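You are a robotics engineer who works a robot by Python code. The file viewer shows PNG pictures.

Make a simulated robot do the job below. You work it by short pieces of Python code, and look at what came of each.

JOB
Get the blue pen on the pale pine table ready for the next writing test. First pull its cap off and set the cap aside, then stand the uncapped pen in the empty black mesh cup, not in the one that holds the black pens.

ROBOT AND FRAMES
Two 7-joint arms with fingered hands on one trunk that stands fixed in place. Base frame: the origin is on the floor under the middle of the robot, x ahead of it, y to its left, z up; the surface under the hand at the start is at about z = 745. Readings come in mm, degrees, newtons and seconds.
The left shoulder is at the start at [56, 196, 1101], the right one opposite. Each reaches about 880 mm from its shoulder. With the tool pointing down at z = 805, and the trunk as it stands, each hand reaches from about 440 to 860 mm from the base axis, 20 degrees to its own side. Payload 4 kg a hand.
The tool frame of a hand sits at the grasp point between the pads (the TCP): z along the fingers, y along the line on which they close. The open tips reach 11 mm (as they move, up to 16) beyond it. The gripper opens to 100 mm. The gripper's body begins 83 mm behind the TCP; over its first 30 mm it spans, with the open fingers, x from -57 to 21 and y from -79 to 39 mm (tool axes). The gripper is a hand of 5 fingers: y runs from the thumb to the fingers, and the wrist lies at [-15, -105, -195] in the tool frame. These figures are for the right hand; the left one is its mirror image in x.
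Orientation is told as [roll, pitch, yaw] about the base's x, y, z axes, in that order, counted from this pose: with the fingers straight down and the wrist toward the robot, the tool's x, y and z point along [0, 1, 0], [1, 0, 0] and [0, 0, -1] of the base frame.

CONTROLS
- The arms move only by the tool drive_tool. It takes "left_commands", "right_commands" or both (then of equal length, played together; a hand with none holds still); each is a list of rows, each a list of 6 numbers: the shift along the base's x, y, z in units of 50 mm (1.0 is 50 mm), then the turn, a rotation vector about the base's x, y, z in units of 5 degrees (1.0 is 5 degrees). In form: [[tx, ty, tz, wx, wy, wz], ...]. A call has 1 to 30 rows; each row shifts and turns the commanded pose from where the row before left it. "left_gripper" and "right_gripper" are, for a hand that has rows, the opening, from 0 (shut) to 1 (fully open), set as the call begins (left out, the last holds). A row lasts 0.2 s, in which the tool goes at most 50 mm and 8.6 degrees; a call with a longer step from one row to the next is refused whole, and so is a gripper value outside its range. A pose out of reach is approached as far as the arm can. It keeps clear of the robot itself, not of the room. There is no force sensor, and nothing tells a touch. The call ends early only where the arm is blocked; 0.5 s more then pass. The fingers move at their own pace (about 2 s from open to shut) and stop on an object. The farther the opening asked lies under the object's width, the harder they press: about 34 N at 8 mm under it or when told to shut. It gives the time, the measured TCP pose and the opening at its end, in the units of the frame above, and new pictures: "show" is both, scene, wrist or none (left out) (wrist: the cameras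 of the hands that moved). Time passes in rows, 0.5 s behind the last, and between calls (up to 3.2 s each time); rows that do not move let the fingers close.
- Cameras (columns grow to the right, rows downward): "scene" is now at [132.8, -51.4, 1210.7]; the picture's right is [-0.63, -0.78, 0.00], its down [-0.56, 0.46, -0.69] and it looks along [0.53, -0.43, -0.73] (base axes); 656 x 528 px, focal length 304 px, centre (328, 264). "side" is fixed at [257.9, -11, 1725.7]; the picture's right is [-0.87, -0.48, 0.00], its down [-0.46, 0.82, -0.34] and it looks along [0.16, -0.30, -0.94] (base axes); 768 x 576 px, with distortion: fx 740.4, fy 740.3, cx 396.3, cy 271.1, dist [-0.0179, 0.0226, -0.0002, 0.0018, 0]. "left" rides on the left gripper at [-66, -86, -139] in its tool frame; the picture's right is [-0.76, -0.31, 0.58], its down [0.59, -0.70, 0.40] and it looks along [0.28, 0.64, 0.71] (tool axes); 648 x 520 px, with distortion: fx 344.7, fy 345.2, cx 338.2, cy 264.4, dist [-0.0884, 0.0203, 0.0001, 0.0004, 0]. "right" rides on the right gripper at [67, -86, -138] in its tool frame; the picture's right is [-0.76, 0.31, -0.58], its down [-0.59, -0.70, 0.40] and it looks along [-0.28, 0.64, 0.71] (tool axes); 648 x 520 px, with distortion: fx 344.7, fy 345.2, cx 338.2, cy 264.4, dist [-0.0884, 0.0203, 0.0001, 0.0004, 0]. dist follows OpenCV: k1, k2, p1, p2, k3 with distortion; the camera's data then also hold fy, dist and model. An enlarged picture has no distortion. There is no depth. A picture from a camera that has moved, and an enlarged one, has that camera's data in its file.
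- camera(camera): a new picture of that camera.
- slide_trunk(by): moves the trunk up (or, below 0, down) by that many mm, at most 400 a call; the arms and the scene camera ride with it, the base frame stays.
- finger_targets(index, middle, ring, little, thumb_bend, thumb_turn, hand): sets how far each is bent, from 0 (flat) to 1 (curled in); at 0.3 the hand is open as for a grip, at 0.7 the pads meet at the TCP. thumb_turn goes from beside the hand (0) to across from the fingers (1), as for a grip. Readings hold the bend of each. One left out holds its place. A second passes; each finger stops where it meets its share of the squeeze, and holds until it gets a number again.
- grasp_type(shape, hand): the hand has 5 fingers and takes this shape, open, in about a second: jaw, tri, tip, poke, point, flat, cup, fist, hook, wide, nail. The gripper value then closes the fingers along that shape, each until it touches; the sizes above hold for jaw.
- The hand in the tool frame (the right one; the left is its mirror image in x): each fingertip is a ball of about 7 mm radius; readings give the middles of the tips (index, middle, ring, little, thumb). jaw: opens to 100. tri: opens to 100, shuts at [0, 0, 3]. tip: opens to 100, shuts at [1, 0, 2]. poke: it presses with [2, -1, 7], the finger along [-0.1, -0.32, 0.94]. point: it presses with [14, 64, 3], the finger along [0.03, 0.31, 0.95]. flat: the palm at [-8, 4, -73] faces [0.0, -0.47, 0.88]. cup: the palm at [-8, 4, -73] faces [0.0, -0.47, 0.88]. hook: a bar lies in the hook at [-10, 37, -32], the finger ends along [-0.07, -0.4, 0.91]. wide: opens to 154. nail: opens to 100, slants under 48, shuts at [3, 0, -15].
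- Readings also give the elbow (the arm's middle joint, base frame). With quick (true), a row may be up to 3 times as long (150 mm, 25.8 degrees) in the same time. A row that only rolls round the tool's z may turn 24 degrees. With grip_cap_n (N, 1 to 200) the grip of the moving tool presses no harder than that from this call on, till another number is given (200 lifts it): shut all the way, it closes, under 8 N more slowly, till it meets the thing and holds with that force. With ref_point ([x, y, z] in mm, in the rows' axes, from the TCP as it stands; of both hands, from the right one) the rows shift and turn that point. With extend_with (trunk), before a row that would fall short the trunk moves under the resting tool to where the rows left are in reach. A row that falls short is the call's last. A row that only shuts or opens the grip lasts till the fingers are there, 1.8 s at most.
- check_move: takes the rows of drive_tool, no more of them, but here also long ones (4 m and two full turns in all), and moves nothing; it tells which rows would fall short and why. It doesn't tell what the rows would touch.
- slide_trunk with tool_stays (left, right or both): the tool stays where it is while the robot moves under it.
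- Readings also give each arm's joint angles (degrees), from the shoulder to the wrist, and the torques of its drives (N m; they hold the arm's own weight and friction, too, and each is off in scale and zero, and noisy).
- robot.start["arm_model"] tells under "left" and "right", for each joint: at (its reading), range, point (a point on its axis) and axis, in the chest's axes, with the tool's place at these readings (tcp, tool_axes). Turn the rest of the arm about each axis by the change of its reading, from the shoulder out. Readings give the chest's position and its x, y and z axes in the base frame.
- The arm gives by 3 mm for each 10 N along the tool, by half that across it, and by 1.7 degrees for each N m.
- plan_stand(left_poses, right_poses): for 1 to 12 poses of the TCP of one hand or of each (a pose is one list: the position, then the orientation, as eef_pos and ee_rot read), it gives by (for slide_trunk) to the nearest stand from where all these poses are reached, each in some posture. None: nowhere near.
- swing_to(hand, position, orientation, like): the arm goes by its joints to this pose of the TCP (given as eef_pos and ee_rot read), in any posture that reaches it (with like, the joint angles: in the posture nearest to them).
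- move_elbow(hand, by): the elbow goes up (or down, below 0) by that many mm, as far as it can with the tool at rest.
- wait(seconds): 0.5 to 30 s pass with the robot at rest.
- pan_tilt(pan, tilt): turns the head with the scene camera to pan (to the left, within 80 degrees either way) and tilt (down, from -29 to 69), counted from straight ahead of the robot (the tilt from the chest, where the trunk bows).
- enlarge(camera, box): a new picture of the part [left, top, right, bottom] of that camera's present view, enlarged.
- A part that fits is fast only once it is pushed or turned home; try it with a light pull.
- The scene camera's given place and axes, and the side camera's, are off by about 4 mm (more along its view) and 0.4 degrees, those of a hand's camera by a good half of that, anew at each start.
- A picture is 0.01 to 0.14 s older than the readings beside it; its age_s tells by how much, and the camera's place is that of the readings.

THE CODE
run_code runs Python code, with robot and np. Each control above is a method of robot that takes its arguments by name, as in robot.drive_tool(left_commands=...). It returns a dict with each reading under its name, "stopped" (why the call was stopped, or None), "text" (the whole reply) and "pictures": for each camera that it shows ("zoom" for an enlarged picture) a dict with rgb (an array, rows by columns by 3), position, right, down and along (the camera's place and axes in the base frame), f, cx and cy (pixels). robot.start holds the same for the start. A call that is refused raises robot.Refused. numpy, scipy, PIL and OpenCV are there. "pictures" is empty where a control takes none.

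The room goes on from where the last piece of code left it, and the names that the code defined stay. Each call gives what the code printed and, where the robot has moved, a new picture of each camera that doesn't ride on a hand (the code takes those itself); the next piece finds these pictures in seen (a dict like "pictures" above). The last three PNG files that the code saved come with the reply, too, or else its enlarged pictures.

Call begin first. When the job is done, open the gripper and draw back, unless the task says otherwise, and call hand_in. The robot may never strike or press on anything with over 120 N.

Request:
begin()

```text
The code runs in /workdir/runs/start0.
t: 0.0
left_eef_pos: [623.4, -42.1, 1098.5]
left_ee_rot: [0.0, 0.0, 0.0]
left_opening: 99.6
left_shape: jaw
left_bend: [0.3, 0.3, 0.3, 0.3, 0.3, 0.98]
left_fingertips: [[-6.4, 54.4, 0.3], [10.9, 56.8, 4.7], [28.4, 58.3, 0.1], [43.4, 53.1, -20.5], [-0.3, -58.0, 2.9]]
left_joint angles: [91.4, 2.0, -45.0, 79.3, 35.3, -111.6, 47.8]
left_joint torques: [18.74, 1.76, 5.64, 2.42, -0.57, 0.44, 0.14]
left_elbow: [401.8, 188.0, 1088.1]
right_eef_pos: [415.4, -449.9, 1096.3]
right_ee_rot: [0.0, -0.1, 0.2]
right_opening: 99.8
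right_shape: jaw
right_bend: [0.3, 0.3, 0.3, 0.3, 0.3, 0.98]
right_fingertips: [[6.1, 55.3, 0.3], [-11.3, 57.0, 4.5], [-27.8, 57.8, -0.5], [-42.4, 52.5, -20.7], [0.3, -58.1, 3.3]]
right_joint angles: [40.6, 116.9, -18.5, 112.9, 109.1, -60.9, 14.1]
right_joint torques: [3.53, 13.0, 5.78, -1.44, -0.13, 0.66, 0.05]
right_elbow: [-2.5, -507.0, 1240.4]
trunk travel left (down, up): [-300.0, 447.0]
chest position: [38.2, -0.4, 1102.9]
chest axes: [[0.9925, 0.0002, -0.1222], [-0.0002, 1.0, 0.0002], [0.1222, -0.0001, 0.9925]]
head pan, tilt: [-39.2, 46.5]
at 0 s; pictures: scene, side
```

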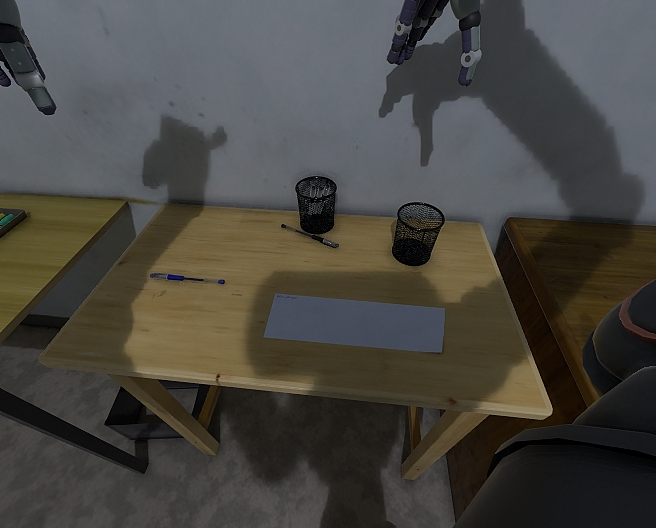

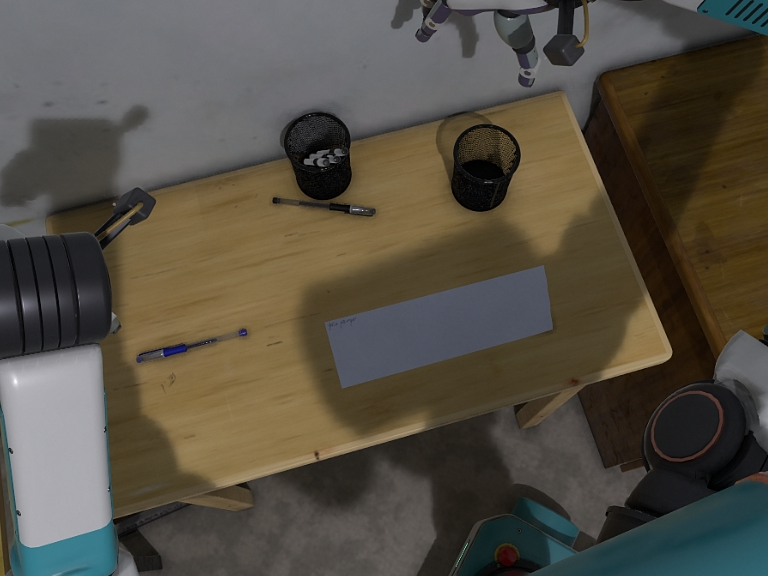

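```python
import json
print(robot.start.keys())
print(robot.start['arm_model'])
for k,v in robot.start['pictures'].items():
    print(k,{a:b for a,b in v.items() if a!='rgb'})
r=robot.enlarge(camera='side',box=[120,300,270,400])
print({a:b for a,b in r['pictures']['zoom'].items() if a!='rgb'})
r2=robot.enlarge(camera='scene',box=[135,245,245,315])
print({a:b for a,b in r2['pictures']['zoom'].items() if a!='rgb'})
r3=robot.enlarge(camera='side',box=[260,90,540,240])
```

```text
dict_keys(['stopped', 'text', 't', 'left_eef_pos', 'left_ee_rot', 'left_opening', 'left_shape', 'left_bend', 'left_fingertips', 'left_joint angles', 'left_joint torques', 'left_elbow', 'right_eef_pos', 'right_ee_rot', 'right_opening', 'right_shape', 'right_bend', 'right_fingertips', 'right_joint angles', 'right_joint torques', 'right_elbow', 'trunk travel left (down, up)', 'chest position', 'chest axes', 'head pan, tilt', 'pictures', 'arm_model'])
{'left': {'at': [91.36, 1.99, -45.03, 79.27, 35.29, -111.63, 47.77], 'range': [[-66.0, 170.0], [-23.0, 147.0], [-147.0, 147.0], [2.0, 144.0], [-164.0, 164.0], [-115.0, 115.0], [-172.0, 172.0]], 'point': [[19.5, 125.4, 0.2], [19.5, 196.4, 0.2], [122.4, 199.9, 2.7], [362.7, 186.8, 30.0], [412.1, 122.0, 97.6], [453.7, -26.2, 248.3], [492.0, -26.2, 208.7]], 'axis': [[0.0, -1.0, 0.0002], [-0.0241, 0.0002, 0.9997], [-0.9991, -0.0346, -0.024], [0.0415, -0.7064, -0.7066], [-0.1934, 0.6881, -0.6994], [-0.5324, -0.6723, -0.5143], [-0.6948, 0.0, 0.7192]], 'slides': [False, False, False, False, False, False, False], 'tcp': [581.9, -41.2, 67.6], 'tool_axes': [[-0.0002, 1.0, -0.0002], [0.9925, 0.0002, 0.1221], [0.1221, -0.0002, -0.9925]]}, 'right': {'at': [40.62, 116.9, -18.46, 112.85, 109.14, -60.89, 14.12], 'range': [[-66.0, 170.0], [-23.0, 147.0], [-147.0, 147.0],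 [2.0, 144.0], [-164.0, 164.0], [-115.0, 115.0], [-172.0, 172.0]], 'point': [[19.5, -125.0, 0.3], [19.5, -196.0, 0.3], [-10.8, -287.8, 35.6], [-54.1, -506.4, 130.4], [44.3, -511.4, 169.0], [248.3, -465.2, 220.4], [286.5, -465.1, 180.9]], 'axis': [[0.0, -1.0, 0.0002], [-0.7587, -0.0001, -0.6514], [-0.2947, -0.8918, 0.3434], [-0.3109, 0.4292, 0.848], [0.9471, 0.2144, 0.2387], [0.1769, -0.9696, 0.1691], [0.6946, 0.0013, -0.7194]], 'slides': [False, False, False, False, False, False, False], 'tcp': [376.5, -449.9, 39.7], 'tool_axes': [[-0.0014, 1.0, 0.0004], [0.9926, 0.0014, 0.1218], [0.1218, 0.0005, -0.9926]]}}
scene {'position': array([ 132.8,  -51.4, 1210.7]), 'right': array([-6.32e-01, -7.75e-01,  1.00e-04]), 'down': array([-0.5625,  0.4586, -0.688 ]), 'along': array([ 0.5331, -0.4348, -0.7258]), 'f': 304.2, 'cx': 328.0, 'cy': 264.0, 'age_s': 0.032}
right {'position': array([ 327.9, -383.9, 1233.8]), 'right': array([ 0.3089, -0.7568,  0.5762]), 'down': array([-0.7028, -0.5897, -0.3979]), 'along': array([ 0.6408, -0.282 , -0.714 ]), 'f': 344.7, 'cx': 338.2, 'cy': 264.4, 'fy': 345.2, 'dist': array([-0.0884,  0.0203,  0.0001,  0.0004,  0.    ]), 'model': 'radial', 'age_s': 0.02}
left {'position': array([ 537.7, -108. , 1237.8]), 'right': array([-0.3072, -0.7561, -0.5779]), 'down': array([-0.7024,  0.5899, -0.3985]), 'along': array([ 0.6422,  0.2834, -0.7123]), 'f': 344.7, 'cx': 338.2, 'cy': 264.4, 'fy': 345.2, 'dist': array([-0.0884,  0.0203,  0.0001,  0.0004,  0.    ]), 'model': 'radial', 'age_s': 0.017}
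side {'position': array([ 257.9,  -11. , 1725.7]), 'right': array([-0.8747, -0.4847,  0.    ]), 'down': array([-0.4561,  0.823 , -0.3385]), 'along': array([ 0.1641, -0.2961, -0.941 ]), 'f': 740.4, 'cx': 396.3, 'cy': 271.1, 'fy': 740.3, 'dist': array([-0.0179,  0.0226, -0.0002,  0.0018,  0.    ]), 'model': 'radial', 'age_s': 0.037}
{'position': array([ 257.9,  -11. , 1725.7]), 'right': array([-0.8747, -0.4847,  0.    ]), 'down': array([-0.4561,  0.823 , -0.3385]), 'along': array([ 0.1641, -0.2961, -0.941 ]), 'f': 3763.0, 'cx': 1410.6, 'cy': -114.7, 'age_s': 0.037}
{'position': array([ 132.8,  -51.4, 1210.7]), 'right': array([-6.32e-01, -7.75e-01,  1.00e-04]), 'down': array([-0.5625,  0.4586, -0.688 ]), 'along': array([ 0.5331, -0.4348, -0.7258]), 'f': 1814.1, 'cx': 1151.0, 'cy': 168.6, 'age_s': 0.032}
at 0 s; pictures: 002_zoom.png, 003_zoom.png, 004_zoom.png
```

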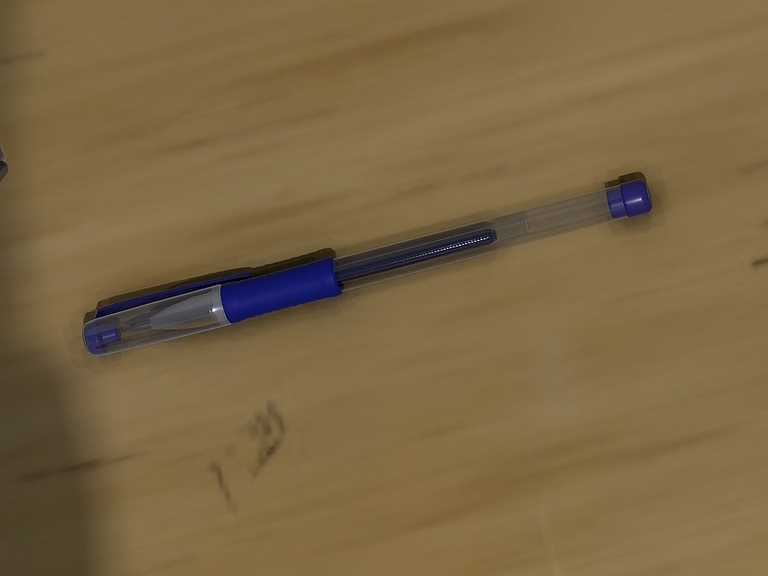

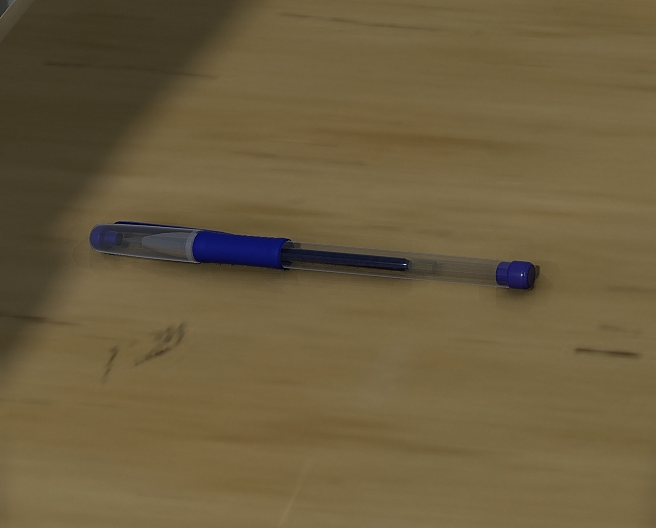

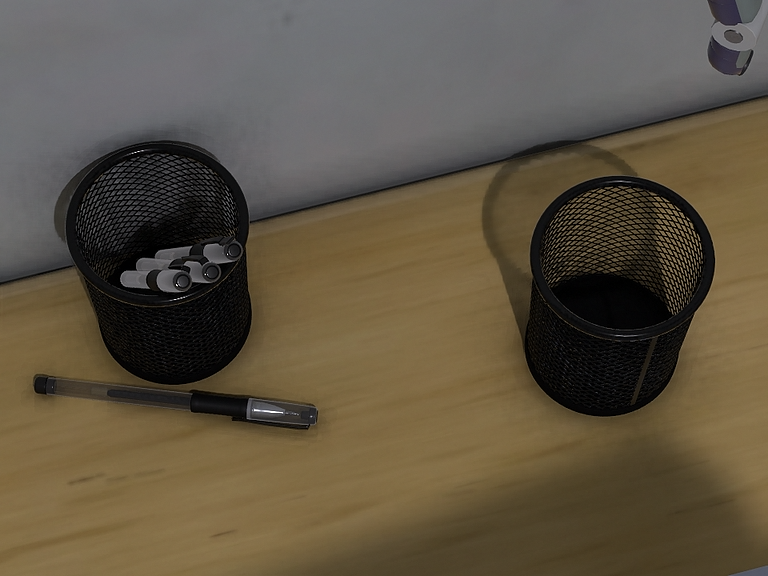

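```python
import cv2
from PIL import Image
from scipy.spatial.transform import Rotation as Rot
np.set_printoptions(precision=1,suppress=True,linewidth=150)
def ray(p,u,v):
    if 'dist' in p:
        K=np.array([[p['f'],0,p['cx']],[0,p.get('fy',p['f']),p['cy']],[0,0,1]])
        x,y=cv2.undistortPoints(np.array([[[u,v]]],float),K,np.array(p['dist']))[0,0]
    else:
        x,y=(u-p['cx'])/p['f'],(v-p['cy'])/p['f']
    d=x*np.array(p['right'])+y*np.array(p['down'])+np.array(p['along'])
    return np.array(p['position'],float),d/np.linalg.norm(d)
def onz(p,u,v,z):
    o,d=ray(p,u,v); return o+d*(z-o[2])/d[2]
def tri(*obs):
    A=np.zeros((3,3));b=np.zeros(3);rs=[]
    for p,u,v in obs:
        o,d=ray(p,u,v);M=np.eye(3)-np.outer(d,d);A+=M;b+=M@o;rs.append((o,M))
    X=np.linalg.solve(A,b)
    return X,[round(float(np.linalg.norm(M@(X-o))),1) for o,M in rs]
def proj(p,X):
    X=np.array(X,float)-p['position']
    c=np.array([X@p['right'],X@p['down'],X@p['along']])
    if 'dist' in p:
        K=np.array([[p['f'],0,p['cx']],[0,p.get('fy',p['f']),p['cy']],[0,0,1]])
        return cv2.projectPoints(c[None],np.zeros(3),np.zeros(3),K,np.array(p['dist']))[0][0,0]
    return np.array([p['cx']+p['f']*c[0]/c[2],p['cy']+p['f']*c[1]/c[2]])
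zs=r['pictures']['zoom'];zc=r2['pictures']['zoom'];zcup=r3['pictures']['zoom']
S0=robot.start['pictures']
for n,a,b in [('captip',(84,337),(90,237)),('capmouth',(224,304),(195,246)),('gripend',(338,276),(285,254)),('plug',(610,202),(498,273)),('end',(651,194),(533,276))]:
    print(n,tri((zs,*a),(zc,*b)),onz(zs,*a,750),onz(zc,*b,750))
for n,a,b in [('paperTL',(325,322),(275,293)),('paperTR',(544,266),(445,308)),('BR',(553,330),(443,353)),('BL',(342,388),(264,337)),('tabBR',(565,91),(482,223)),('tabFR',(672,356),(551,413)),('tabBL',(47,215),(163,205))]:
    print(n,tri((S0['side'],*a),(S0['scene'],*b)),onz(S0['side'],*a,745),onz(S0['scene'],*b,745))
print('tabFL',onz(S0['scene'],39,360,745))
print('cup',tri((zcup,623,257),(S0['scene'],421,216)))
print('cup2',tri((zcup,157,222),(S0['scene'],316,188)))
Image.fromarray(S0['left']['rgb']).save('l.png');Image.fromarray(S0['right']['rgb']).save('r.png')
```

```text
captip (array([672. , -33.4, 751.5]), [3.9, 3.9]) [673.1 -37.3 750. ] [673.  -29.5 750. ]
capmouth (array([644.8, -59. , 752. ]), [3.4, 3.4]) [645.9 -62.5 750. ] [646.5 -55.6 750. ]
gripend (array([623.3, -80.5, 750.9]), [2.9, 2.9]) [623.8 -83.5 750. ] [623.9 -77.7 750. ]
plug (array([ 572.1, -132.6,  749.1]), [3.1, 3.1]) [ 571.7 -135.5  750. ] [ 571.1 -129.3  750. ]
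end (array([ 563.9, -140.4,  748.7]), [2.4, 2.4]) [ 563.3 -142.7  750. ] [ 562.6 -137.7  750. ]
paperTL (array([ 479. , -204.4,  745.6]), [2.5, 2.5]) [ 478.6 -207.   745. ] [ 479.7 -202.1  745. ]
paperTR (array([ 250.4, -427. ,  745.7]), [0.0, 0.0]) [ 250.4 -427.3  745. ] [ 250.5 -427.5  745. ]
BR (array([ 198.9, -349.7,  743.7]), [1.1, 1.1]) [ 199.9 -348.5  745. ] [ 197.9 -349.6  745. ]
BL (array([ 412.8, -138.4,  740.8]), [1.7, 1.7]) [ 412.  -139.6  745. ] [ 410.4 -135.9  745. ]
tabBR (array([ 344.5, -702.8,  746.9]), [0.1, 0.1]) [ 344.5 -704.2  745. ] [ 345.4 -705.4  745. ]
tabFR (array([  42.5, -394.9,  741.6]), [0.5, 0.5]) [  43.7 -393.4  745. ] [  42.7 -392.5  745. ]
tabBL (array([ 919.8, -141.9,  738.2]), [8.0, 8.0]) [ 915.5 -149.   745. ] [ 907.1 -132.7  745. ]
tabFL [604.9 169.  745. ]
cup (array([ 386.7, -493.5,  844.5]), [0.7, 0.7])
cup2 (array([ 597.9, -399.4,  841.5]), [2.1, 2.1])
at 0 s; pictures: l.png, r.png
```

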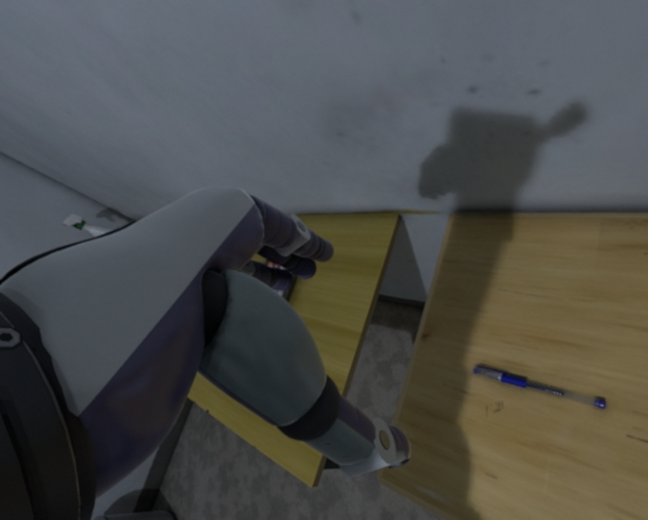

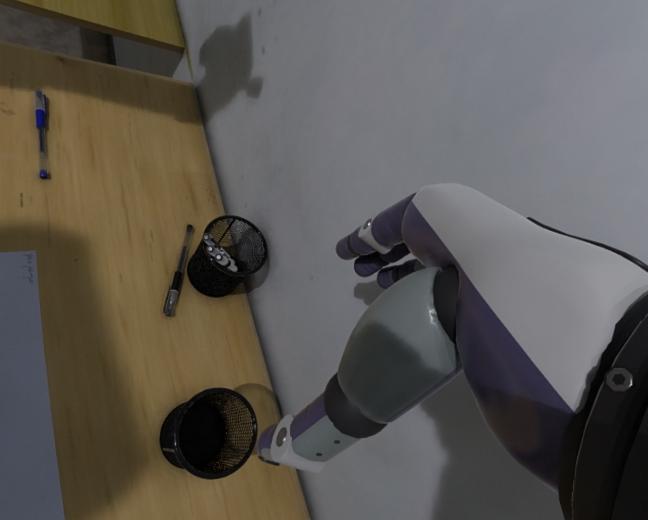

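```python
Z=[0]*6
def st(r,h):
    print(h,'t',r['t'],'pos',r[h+'_eef_pos'],'rot',r[h+'_ee_rot'],'open',r[h+'_opening'],'stopped',r['stopped'])
    print('   tips',r[h+'_fingertips'],'bend',r[h+'_bend'])
r=robot.grasp_type(shape='nail',hand='right');st(r,'right')
for g in [0.48,0.3,0.2,0.1,0.0]:
    r=robot.drive_tool(right_commands=[Z],right_gripper=g,show='wrist');st(r,'right')
    if g in (0.2,): Image.fromarray(r['pictures']['right']['rgb']).save('n%d.png'%(g*100))
print(r['text'])
z=robot.enlarge(camera='scene',box=[360,0,520,130]);Image.fromarray(z['pictures']['zoom']['rgb']).save('z.png')
```

```text
right t 0.9 pos [415.4, -449.9, 1096.3] rot [-0.1, -0.1, 0.2] open 100.0 stopped None
   tips [[0.6, 55.1, -0.1], [-9.2, -11.2, -30.0], [-23.9, -14.6, -35.2], [-34.8, -13.6, -42.1], [0.3, -58.1, 3.3]] bend [0.3, 0.9, 0.9, 0.92, 0.29, 0.98]
right t 2.6 pos [415.5, -449.9, 1096.3] rot [0.0, -0.1, 0.2] open 42.3 stopped None
   tips [[2.7, 27.3, -12.3], [-8.9, -12.6, -32.8], [-24.2, -17.6, -41.0], [-33.4, -16.3, -49.5], [2.0, -27.9, -13.0]] bend [0.63, 0.92, 0.94, 0.96, 0.43, 1.0]
right t 3.9 pos [415.4, -449.9, 1096.3] rot [-0.1, -0.1, 0.2] open 28.2 stopped None
   tips [[2.0, 21.7, -13.8], [-8.9, -12.6, -32.8], [-24.2, -17.6, -41.0], [-33.4, -16.3, -49.5], [2.0, -22.6, -15.5]] bend [0.7, 0.91, 0.94, 0.96, 0.48, 1.0]
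right t 5.0 pos [415.4, -449.9, 1096.3] rot [0.0, -0.1, 0.2] open 19.4 stopped None
   tips [[4.0, 17.7, -13.4], [-9.0, -11.7, -32.8], [-23.1, -16.9, -40.8], [-33.4, -16.3, -49.5], [3.4, -17.9, -16.1]] bend [0.73, 0.91, 0.94, 0.96, 0.48, 1.0]
right t 6.2 pos [415.4, -449.9, 1096.3] rot [0.0, -0.1, 0.2] open 10.5 stopped None
   tips [[4.4, 13.1, -15.6], [-8.1, -12.4, -31.8], [-23.8, -17.2, -41.6], [-33.4, -16.3, -49.5], [3.6, -13.6, -15.1]] bend [0.75, 0.91, 0.94, 0.96, 0.48, 1.0]
right t 7.2 pos [415.4, -449.9, 1096.3] rot [0.0, -0.1, 0.2] open 0.0 stopped None
   tips [[4.4, 5.8, -16.3], [-8.1, -12.4, -31.8], [-23.8, -17.2, -41.6], [-33.4, -16.3, -49.5], [2.8, -7.3, -15.6]] bend [0.78, 0.91, 0.94, 0.96, 0.54, 1.0]
t: 7.2
left_eef_pos: [623.4, -42.1, 1098.5]
left_ee_rot: [0.0, 0.0, 0.0]
left_opening: 99.6
left_shape: jaw
left_bend: [0.3, 0.3, 0.3, 0.3, 0.3, 0.98]
left_fingertips: [[-6.4, 54.4, 0.3], [10.9, 56.8, 4.7], [28.4, 58.3, 0.1], [43.4, 53.1, -20.5], [-0.3, -58.0, 2.9]]
left_joint angles: [91.4, 2.0, -45.0, 79.3, 35.3, -111.6, 47.8]
left_joint torques: [19.03, 1.71, 5.28, 2.34, -0.53, 0.44, 0.18]
left_elbow: [401.8, 188.0, 1088.1]
right_eef_pos: [415.4, -449.9, 1096.3]
right_ee_rot: [0.0, -0.1, 0.2]
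right_opening: 0.0
right_shape: nail
right_bend: [0.78, 0.91, 0.94, 0.96, 0.54, 1.0]
right_fingertips: [[4.4, 5.8, -16.3], [-8.1, -12.4, -31.8], [-23.8, -17.2, -41.6], [-33.4, -16.3, -49.5], [2.8, -7.3, -15.6]]
right_joint angles: [40.6, 116.9, -18.5, 112.9, 109.1, -60.9, 14.1]
right_joint torques: [3.53, 13.12, 5.24, -1.28, -0.1, 0.65, 0.04]
right_elbow: [-2.5, -507.0, 1240.4]
right joints allow a turn about the tool's z of: [170.0, -160.0]
trunk travel left (down, up): [-300.0, 447.0]
chest position: [38.2, -0.4, 1102.9]
chest axes: [[0.9925, 0.0002, -0.1223], [-0.0002, 1.0, 0.0002], [0.1223, -0.0001, 0.9925]]
head pan, tilt: [-39.2, 46.5]
at 7 s; pictures: scene, side, n20.png, z.png
```

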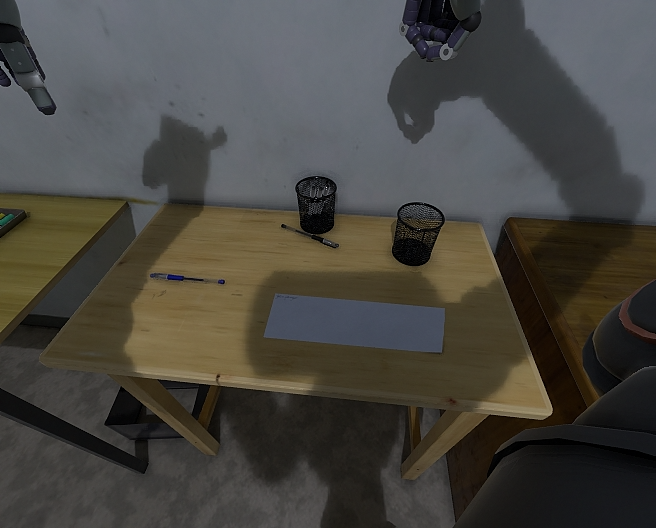

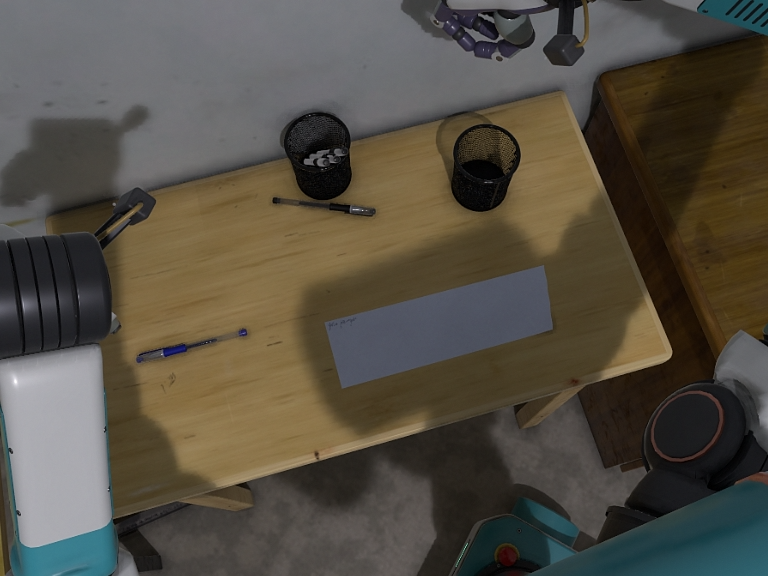

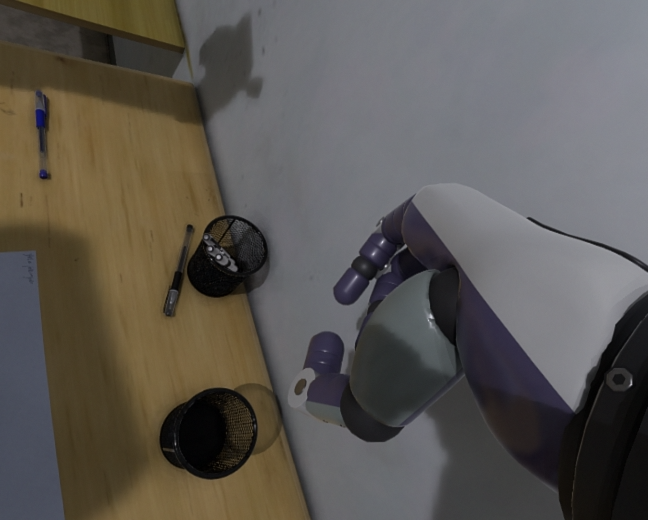

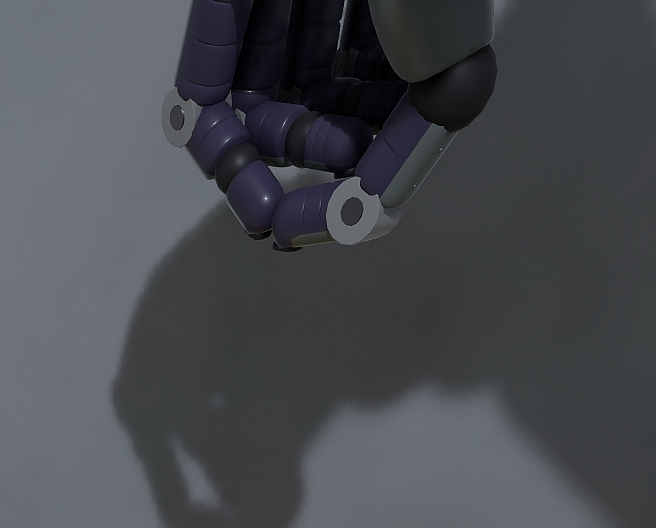

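```python
ims=[]
z=robot.enlarge(camera='scene',box=[395,10,495,90]);ims.append(z['pictures']['zoom']['rgb'])
for sh in ['tip','tri','jaw']:
    r=robot.grasp_type(shape=sh,hand='right');st(r,'right')
    for g in [0.3,0.1]:
        r=robot.drive_tool(right_commands=[Z],right_gripper=g);st(r,'right')
    z=robot.enlarge(camera='scene',box=[395,20,495,100]);ims.append(z['pictures']['zoom']['rgb'])
def bright(a,g=0.6): return (255*(a/255.)**g).astype(np.uint8)
Image.fromarray(bright(np.vstack([np.hstack(ims[:2]),np.hstack(ims[2:])]))).save('z.png')
for poses in ([[615,-90,745,0,0,-45]],[[615,-90,800,0,0,-45]],[[615,-90,900,0,0,-45]]):
    print(robot.plan_stand(right_poses=poses)['text'],robot.plan_stand(left_poses=poses)['text'])
```

```text
right t 8.2 pos [415.7, -450.1, 1096.2] rot [-0.1, 0.0, 0.2] open 98.9 stopped None
   tips [[0.7, 53.4, -0.5], [-8.1, -12.4, -31.8], [-23.8, -17.2, -41.6], [-33.4, -16.3, -49.5], [2.2, -56.3, 2.8]] bend [0.33, 0.91, 0.94, 0.96, 0.3, 1.0]
right t 10.8 pos [415.3, -449.8, 1096.5] rot [0.0, 0.0, 0.2] open 31.2 stopped None
   tips [[0.0, 22.2, 3.9], [-8.5, -12.5, -32.7], [-23.2, -16.4, -40.9], [-33.2, -14.0, -48.6], [-0.3, -22.9, 3.0]] bend [0.57, 0.91, 0.94, 0.96, 0.58, 1.0]
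right t 12.4 pos [415.2, -450.7, 1096.8] rot [0.0, 0.0, 0.2] open 20.2 stopped None
   tips [[0.6, 11.3, 2.5], [-8.5, -12.5, -32.7], [-22.9, -17.0, -40.7], [-32.7, -16.1, -49.0], [0.1, -11.3, 3.1]] bend [0.68, 0.91, 0.94, 0.96, 0.66, 1.0]
right t 14.1 pos [415.2, -450.7, 1097.5] rot [0.0, 0.0, 0.1] open 97.8 stopped None
   tips [[9.0, 54.2, -0.4], [-9.4, 51.8, 4.2], [-22.9, -17.0, -40.7], [-32.7, -16.1, -49.0], [0.7, -56.6, 2.4]] bend [0.31, 0.34, 0.94, 0.96, 0.3, 0.99]
right t 16.2 pos [415.2, -450.7, 1097.5] rot [0.0, 0.0, 0.1] open 28.9 stopped None
   tips [[8.8, 21.5, 4.4], [-9.5, 20.8, 3.2], [-23.1, -17.3, -41.5], [-32.7, -16.1, -49.0], [-0.5, -23.1, 3.5]] bend [0.59, 0.59, 0.94, 0.96, 0.59, 1.0]
right t 18.2 pos [415.3, -450.2, 1097.8] rot [-0.1, 0.0, 0.2] open 9.7 stopped None
   tips [[8.1, 12.0, 2.9], [-9.1, 12.3, 4.5], [-23.1, -17.3, -41.5], [-32.7, -16.1, -49.0], [-0.1, -12.7, 3.8]] bend [0.66, 0.66, 0.94, 0.96, 0.66, 1.0]
right t 19.1 pos [414.6, -450.8, 1096.9] rot [0.0, 0.0, 0.2] open 99.4 stopped None
   tips [[6.6, 54.9, 0.6], [-10.9, 53.9, 3.7], [-27.4, 48.5, 3.2], [-43.9, 45.6, -16.0], [0.7, -56.9, 3.2]] bend [0.31, 0.32, 0.37, 0.4, 0.3, 1.0]
right t 21.1 pos [414.5, -451.3, 1096.9] rot [0.0, 0.0, 0.1] open 30.2 stopped None
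   tips [[6.6, 20.8, 4.7], [-10.5, 22.2, 3.3], [-27.1, 21.9, 1.2], [-42.6, 23.7, -11.6], [0.6, -22.9, 2.1]] bend [0.59, 0.58, 0.58, 0.58, 0.58, 1.0]
right t 22.8 pos [414.5, -451.3, 1096.9] rot [0.0, 0.0, 0.1] open 11.7 stopped None
   tips [[6.5, 13.6, 2.8], [-10.6, 11.9, 3.3], [-27.0, 11.9, 1.3], [-43.7, 13.3, -11.5], [0.1, -11.4, 3.6]] bend [0.66, 0.66, 0.66, 0.65, 0.67, 1.0]
by: 0.0 by: -100.0
by: 0.0 by: -100.0
by: 100.0 by: 0.0
at 23 s; pictures: scene, side, z.png
```

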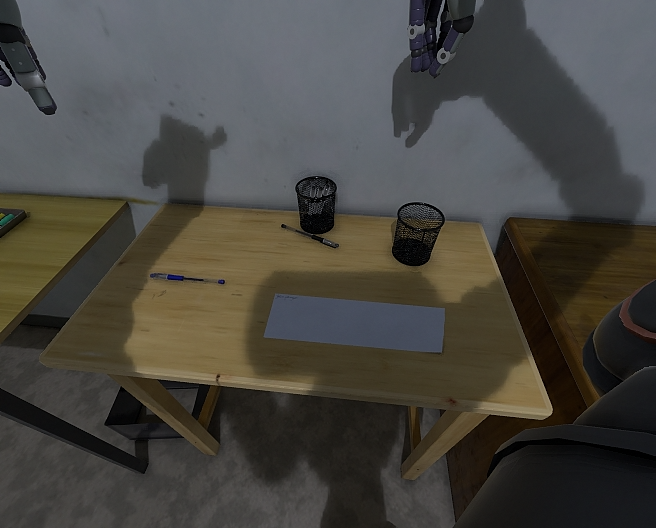

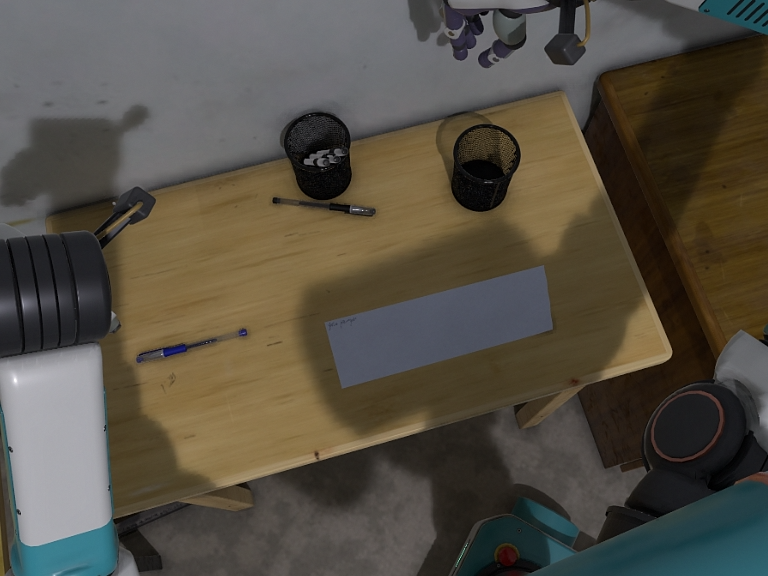

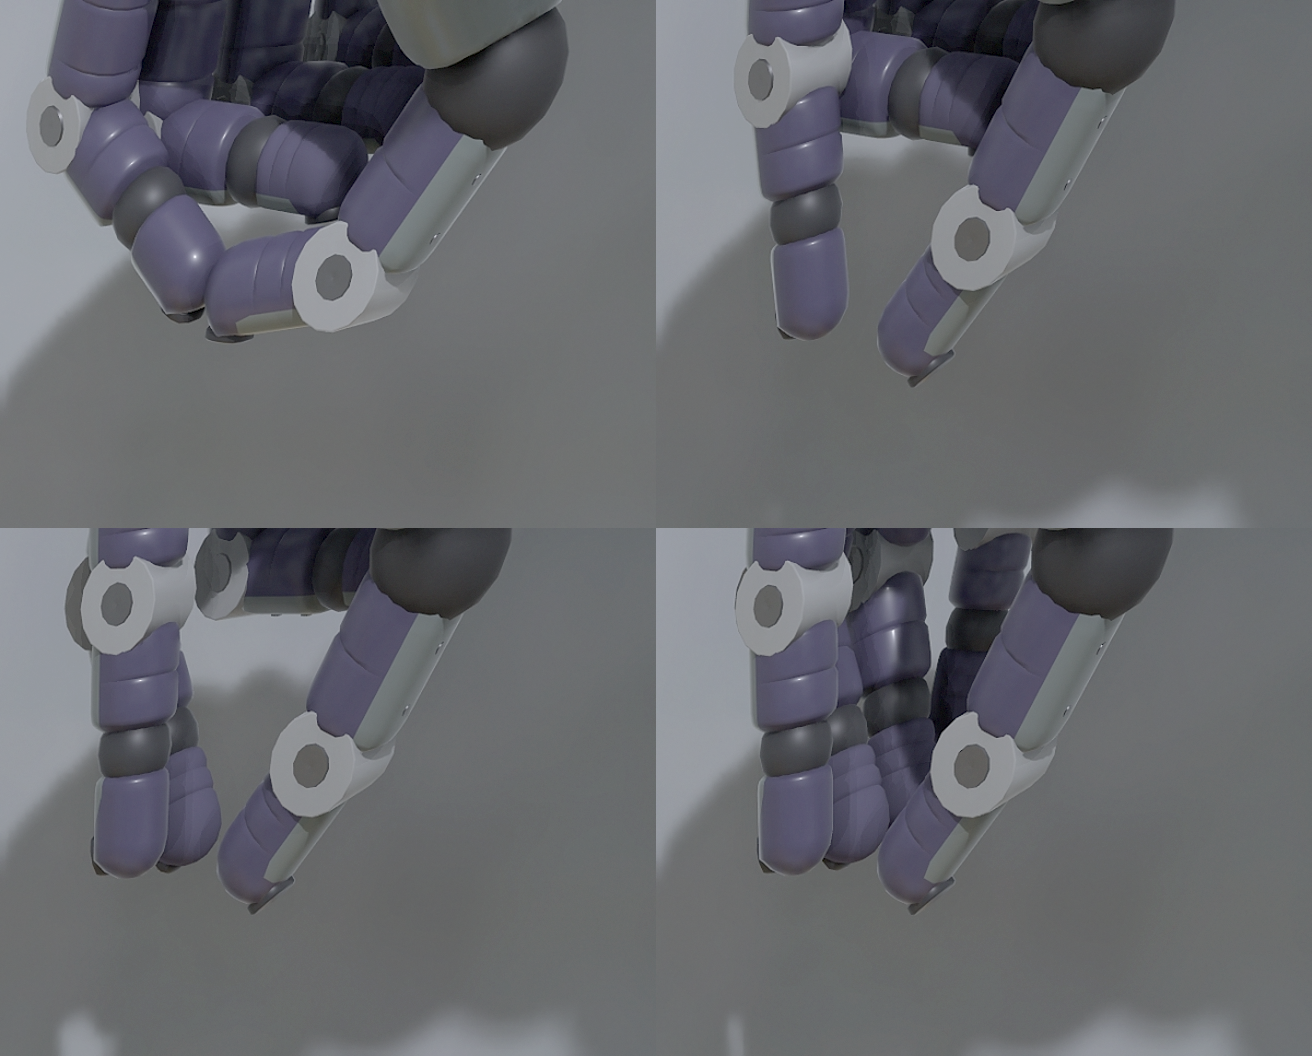

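```python
from scipy.optimize import least_squares
R0=np.array([[0,1,0],[1,0,0],[0,0,-1]],float).T
def Rof(rpy): return Rot.from_euler('xyz',rpy,degrees=True).as_matrix()@R0
def rpyof(R): return Rot.from_matrix(R@R0.T).as_euler('xyz',degrees=True)
last=r
def pose(h,rr=None):
    rr=rr or last
    return np.array(rr[h+'_eef_pos'],float),Rof(rr[h+'_ee_rot'])
AM=robot.start['arm_model']
def fk(h,q,rr=None):
    rr=rr or last
    m=AM[h];R=np.eye(3);t=np.zeros(3);pts=[]
    for i in range(7):
        p=np.array(m['point'][i]);a=np.array(m['axis'][i]);a=a/np.linalg.norm(a)
        pts.append(R@p+t)
        Ri=Rot.from_rotvec(a*np.radians(q[i]-m['at'][i])).as_matrix()
        t=R@(p-Ri@p)+t;R=R@Ri
    C=np.array(rr['chest axes']).T;c=np.array(rr['chest position'])
    return C@(R@np.array(m['tcp'])+t)+c,C@R@np.array(m['tool_axes']).T,[C@p+c for p in pts]
def ik(h,P,R,q0,w=0.02):
    rg=np.array(AM[h]['range']);mid=rg.mean(1);half=(rg[:,1]-rg[:,0])/2
    def f(q):
        p,Rq,_=fk(h,q)
        return np.r_[p-P,200*Rot.from_matrix(Rq@R.T).as_rotvec(),w*50*((q-mid)/half)**3]
    s=least_squares(f,np.clip(q0,rg[:,0]+1,rg[:,1]-1),bounds=(rg[:,0],rg[:,1]))
    return s.x,np.linalg.norm(s.fun[:6])
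def iks(h,P,rpy,n=12):
    rg=np.array(AM[h]['range']);out=[]
    for k in range(n):
        q,e=ik(h,np.array(P,float),Rof(rpy),np.random.uniform(rg[:,0],rg[:,1]) if k else np.array(last[h+'_joint angles']))
        if e<2 and not any(np.abs(q-o).max()<15 for o in out):
            out.append(q);print(h,P,rpy,'q',q,'elbow',fk(h,q)[2][3],'first' if k==0 else '')
    if not out: print(h,P,rpy,'none')
    return out
def rows(p0,Ra,p1,Rb,mm=30,deg=6,n=None):
    d=np.array(p1,float)-p0;w=np.degrees(Rot.from_matrix(Rb@Ra.T).as_rotvec())
    n=n or max(1,int(np.ceil(max(np.linalg.norm(d)/mm,np.linalg.norm(w)/deg))))
    return [list(map(float,np.r_[d/n/50,w/n/5]))]*n
def chk(h,P,rpy):
    p,R=pose(h)
    print(robot.check_move(**{h+'_commands':rows(p,R,P,Rof(rpy),mm=50,deg=8)})['text'])
for h in ['left','right']:
    p,R,_=fk(h,last[h+'_joint angles']);print(p,rpyof(R))
iks('right',[610,-95,745],[0,0,-45]);iks('right',[610,-95,830],[0,0,-45])
iks('left',[620,-85,745],[0,0,-45])
iks('left',[520,200,1000],[0,0,-45])
chk('left',[520,200,1050],[0,0,-45])
chk('right',[610,-95,830],[0,0,-45])
```

```text
[ 624.7  -42.  1099.1] [ 0.  -0.1 -0.1]
[ 415.8 -451.2 1097.1] [ 0.   0.1 -0.1]
right [610, -95, 745] [0, 0, -45] q [ 83.8  22.6 -98.3  87.   44.2 -91.5 115.5] elbow [ 376.5 -300.6 1021.6] first
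right [610, -95, 745] [0, 0, -45] q [  35.8  -10.6  -16.    87.   145.7   97.5 -126.9] elbow [ 245.3 -125.1  820.8] 
right [610, -95, 830] [0, 0, -45] q [  99.1   23.4 -105.5   92.3   57.9  -91.7  117.5] elbow [ 384.5 -305.4 1104.7] first
right [610, -95, 830] [0, 0, -45] q [ 105.4   21.2 -114.3   92.3 -116.2   85.9  -59.3] elbow [ 386.  -294.7 1136.6] 
right [610, -95, 830] [0, 0, -45] q [  42.3  -13.2  -14.2   92.3  143.2  107.1 -134.5] elbow [ 273.9 -110.9  846.5] 
left [620, -85, 745] [0, 0, -45] q [ 69.   14.2 -73.9  75.5  52.8 -54.9  14.9] elbow [361.9 251.9 948.9] first
left [620, -85, 745] [0, 0, -45] q [  90.3   13.9 -108.    75.5 -110.3   35.3 -150. ] elbow [ 394.5  250.1 1052.1] 
left [520, 200, 1000] [0, 0, -45] q [ 93.7  64.1 -69.5 112.2  93.  -69.8   3.8] elbow [ 233.7  492.3 1101.2] first
left [520, 200, 1000] [0, 0, -45] q [ 152.3   53.7 -144.9  112.2  -59.3   38.   172. ] elbow [ 201.6  462.4 1265.4] 
left [520, 200, 1000] [0, 0, -45] q [-34.4 121.8  45.1 112.2 113.6 -43.6  -3.6] elbow [ 205.3  476.5 1236. ] 
left [520, 200, 1000] [0, 0, -45] q [ 153.   -20.3  146.   112.2  -96.2  -64.9 -115.5] elbow [ 261.9   93.  1358.4] 
every row is in reach
left fingertips at the last pose, as now bent (base frame): [[553.0, 159.0, 1050.0], [567.0, 169.0, 1046.0], [579.0, 181.0, 1050.0], [586.0, 195.0, 1071.0], [477.0, 243.0, 1047.0]]
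every row is in reach
right fingertips at the last pose, as now bent (base frame): [[625.0, -99.0, 826.0], [612.0, -110.0, 826.0], [601.0, -122.0, 828.0], [591.0, -134.0, 840.0], [604.0, -86.0, 826.0]]
at 23 s; pictures: scene, side
```

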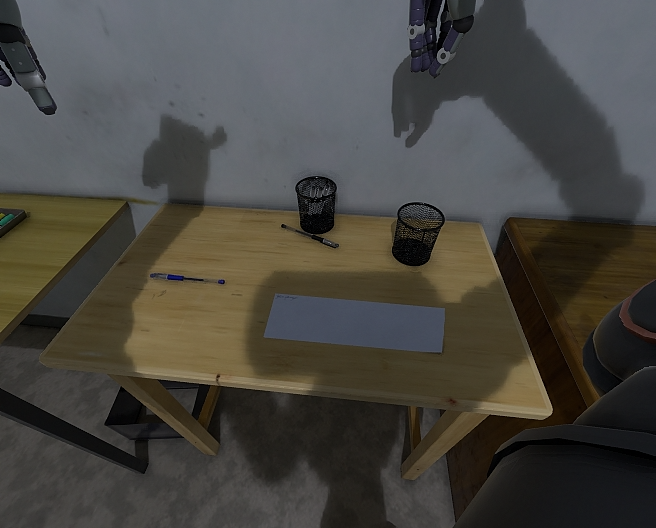

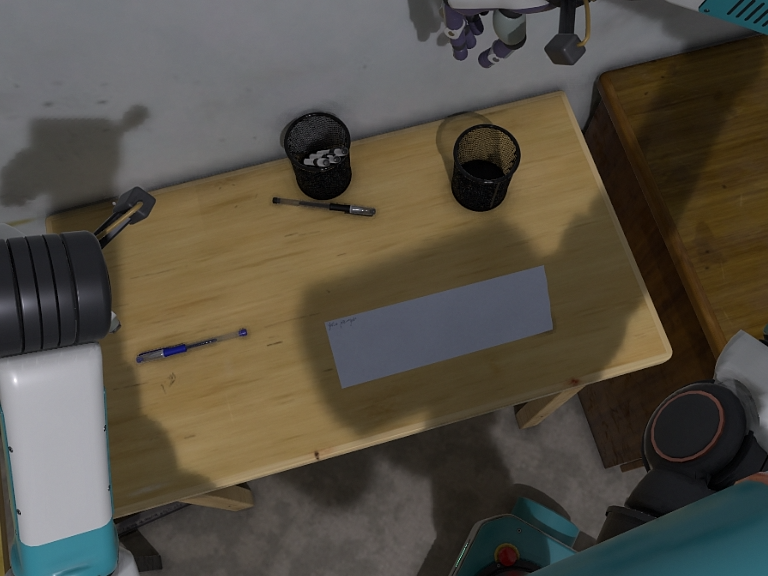

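```python
r=robot.pan_tilt(pan=15,tilt=35);last=r
Image.fromarray(bright(r['pictures']['scene']['rgb'])).save('a.png')
r=robot.pan_tilt(pan=-10,tilt=42);last=r
```

```text
at 26 s; pictures: scene, side, a.png
```

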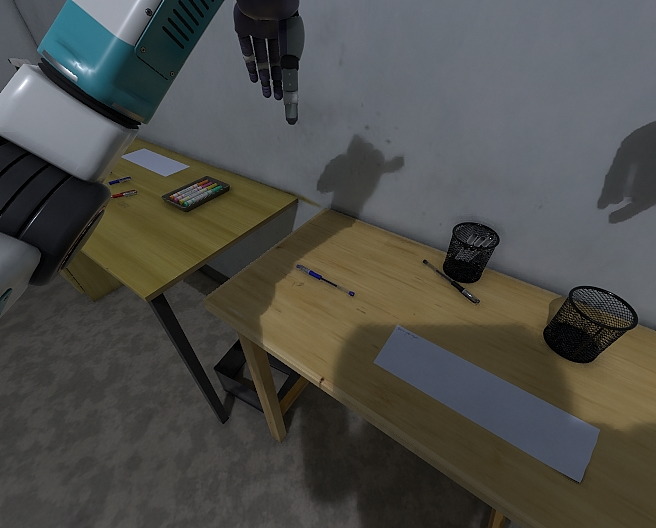

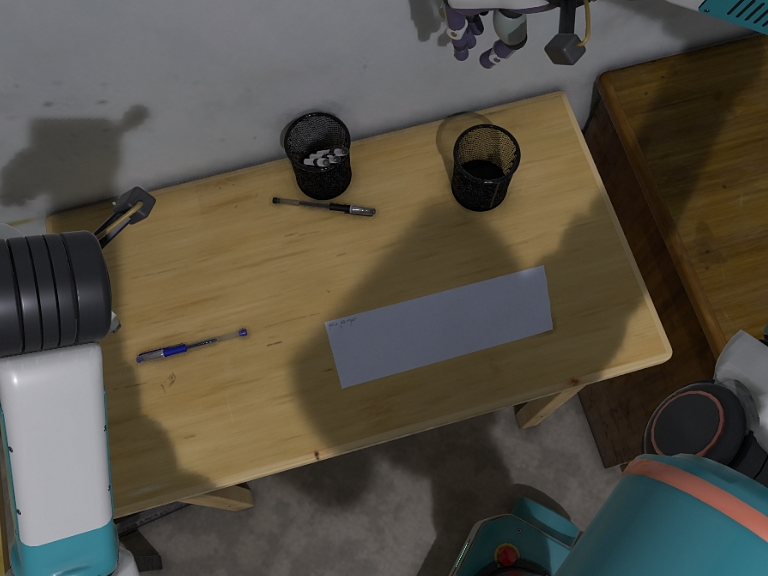

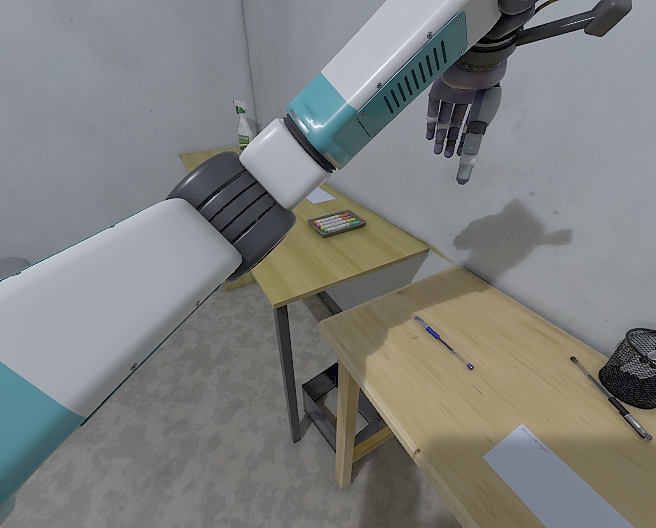

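```python
CMD={}
def go(h,P=None,rpy=None,R=None,mm=30,deg=6,n=None,grip=None,show=None,cap=None,fromcmd=False,tail=0,quiet=False):
    global last
    p,Ra=CMD[h] if (fromcmd and h in CMD) else pose(h)
    P=p if P is None else np.array(P,float)
    Rb=R if R is not None else (Ra if rpy is None else Rof(rpy))
    rw=rows(p,Ra,P,Rb,mm,deg,n)+[Z]*tail
    while rw:
        kw={h+'_commands':rw[:30]};rw=rw[30:]
        if grip is not None: kw[h+'_gripper']=grip
        if show and not rw: kw['show']=show
        if cap: kw['grip_cap_n']=cap
        last=robot.drive_tool(**kw)
        if last['stopped']: break
    CMD[h]=(P,Rb)
    if not quiet: st(last,h);print('   q',last[h+'_joint angles'],'elbow',last[h+'_elbow'])
    return last
go('left',[620,200,1000],[0,0,-45])
last=robot.grasp_type(shape='nail',hand='right')
go('right',[560,-150,1000],[0,0,-25],grip=0.22)
go('right',[608,-96,830],[0,0,-45],show='wrist')
pw=last['pictures']['right']
pl=robot.camera(camera='left')['pictures']['left']
Image.fromarray(pw['rgb']).save('r.png');Image.fromarray(pl['rgb']).save('l.png')
```

```text
left t 28.0 pos [619.1, 200.1, 999.6] rot [-0.1, 0.0, -44.9] open 99.6 stopped None
   tips [[-6.4, 54.4, 0.3], [10.9, 56.8, 4.7], [28.4, 58.3, 0.1], [43.4, 53.1, -20.5], [-0.3, -58.0, 2.9]] bend [0.3, 0.3, 0.3, 0.3, 0.3, 0.98]
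   q [73.5, 39.5, -34.6, 88.7, 73.9, -90.7, -10.2] elbow [321.0, 398.0, 1012.8]
right t 31.9 pos [558.7, -149.3, 1003.3] rot [0.1, 0.1, -25.1] open 21.6 stopped None
   tips [[3.1, 17.6, -13.9], [-8.9, -11.1, -32.2], [-23.6, -17.2, -40.8], [-33.1, -15.5, -49.6], [1.7, -19.0, -14.9]] bend [0.72, 0.91, 0.94, 0.96, 0.48, 1.0]
   q [-41.5, 144.8, 54.7, 111.9, 80.1, -73.2, 98.6] elbow [287.0, -375.8, 1284.9]
right t 33.1 pos [581.5, -124.7, 923.9] rot [0.0, 0.0, -34.0] open 21.6 stopped None
   tips [[3.1, 17.6, -13.9], [-8.9, -11.1, -32.2], [-23.6, -17.2, -40.8], [-33.1, -15.5, -49.6], [1.7, -19.0, -14.9]] bend [0.72, 0.91, 0.94, 0.96, 0.48, 1.0]
   q [-66.6, 147.0, 72.0, 106.0, 65.3, -88.5, 108.0] elbow [350.7, -358.7, 1181.3]
at 33 s; pictures: scene, side, r.png, l.png
```

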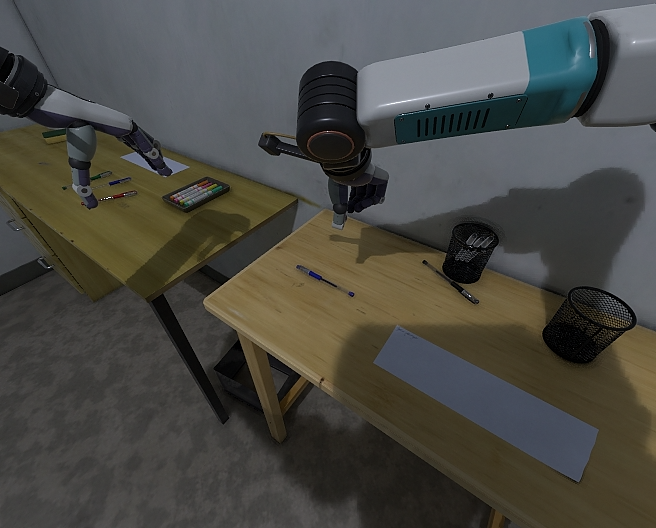

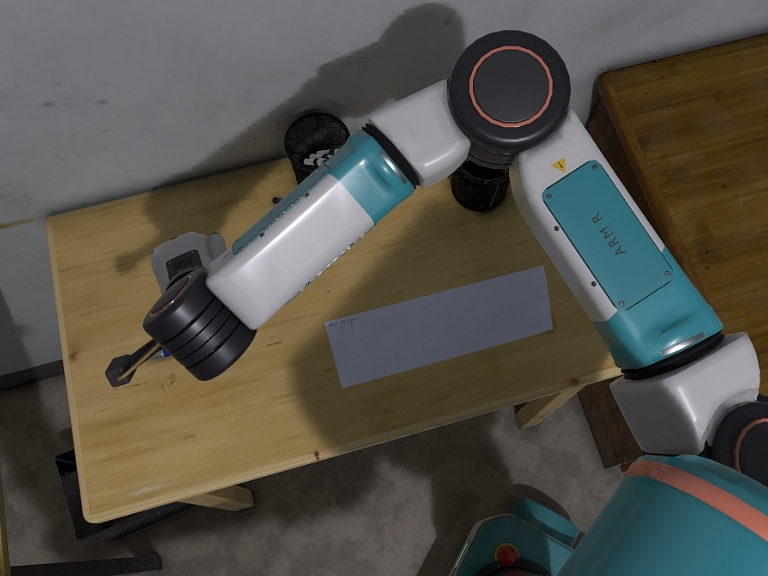

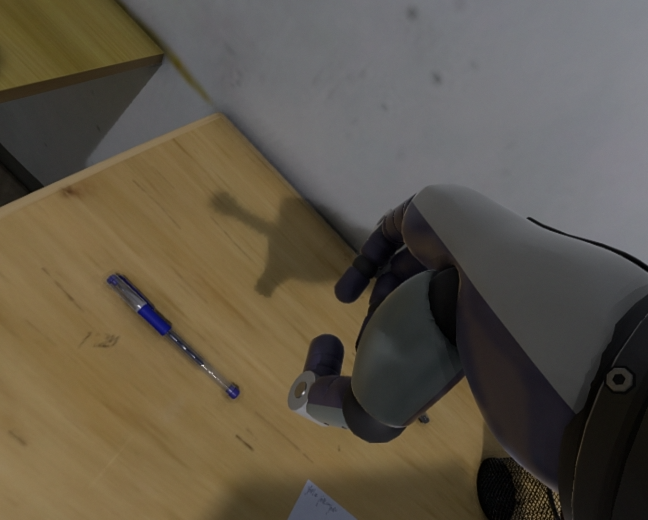

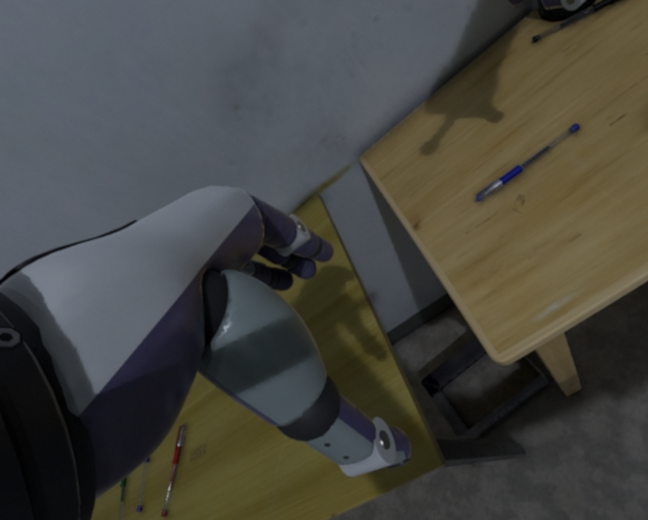

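```python
print(last['text'][:400])
go('right',[540,-180,1030],[0,0,-20])
go('right',[400,-380,1070],[0,0,0])
last=robot.move_elbow(hand='right',by=-150);st(last,'right');print(last['right_joint angles'],last['right_elbow'])
```

```text
t: 33.1
left_eef_pos: [619.3, 201.5, 999.6]
left_ee_rot: [0.0, -0.1, -44.8]
left_opening: 99.6
left_shape: jaw
left_bend: [0.3, 0.3, 0.3, 0.3, 0.3, 0.98]
left_fingertips: [[-6.4, 54.4, 0.3], [10.9, 56.8, 4.7], [28.4, 58.3, 0.1], [43.4, 53.1, -20.5], [-0.3, -58.0, 2.9]]
left_joint angles: [73.3, 39.4, -34.7, 88.7, 73.7, -90.5, -10.1]
left_joint torques: [16.88, 5.46, 6.6, 2.58, 0.08, 0.66, 0.08]
le
right t 34.6 pos [539.0, -179.0, 1028.4] rot [0.1, 0.0, -19.9] open 21.6 stopped None
   tips [[3.1, 17.6, -13.9], [-8.9, -11.1, -32.2], [-23.6, -17.2, -40.8], [-33.1, -15.5, -49.6], [1.7, -19.0, -14.9]] bend [0.72, 0.91, 0.94, 0.96, 0.48, 1.0]
   q [-48.4, 132.3, 69.5, 116.5, 75.9, -82.7, 87.7] elbow [267.9, -429.2, 1236.2]
right t 37.1 pos [402.1, -381.7, 1068.9] rot [0.1, 0.1, -0.1] open 21.6 stopped None
   tips [[3.1, 17.6, -13.9], [-8.9, -11.1, -32.2], [-23.6, -17.2, -40.8], [-33.1, -15.5, -49.6], [1.7, -19.0, -14.9]] bend [0.72, 0.91, 0.94, 0.96, 0.48, 1.0]
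   q [-31.4, 85.6, 73.0, 126.5, 87.8, -88.9, 32.5] elbow [67.3, -539.8, 1099.3]
right t 39.5 pos [403.1, -382.3, 1068.6] rot [0.2, 0.0, -0.1] open 21.6 stopped None
   tips [[3.1, 17.6, -13.9], [-8.9, -11.1, -32.2], [-23.6, -17.2, -40.8], [-33.1, -15.5, -49.6], [1.7, -19.0, -14.9]] bend [0.72, 0.91, 0.94, 0.96, 0.48, 1.0]
[40.3, 64.4, 17.2, 126.3, 75.7, -114.9, 28.7] [156.6, -511.1, 1004.2]
at 39 s; pictures: scene, side
```

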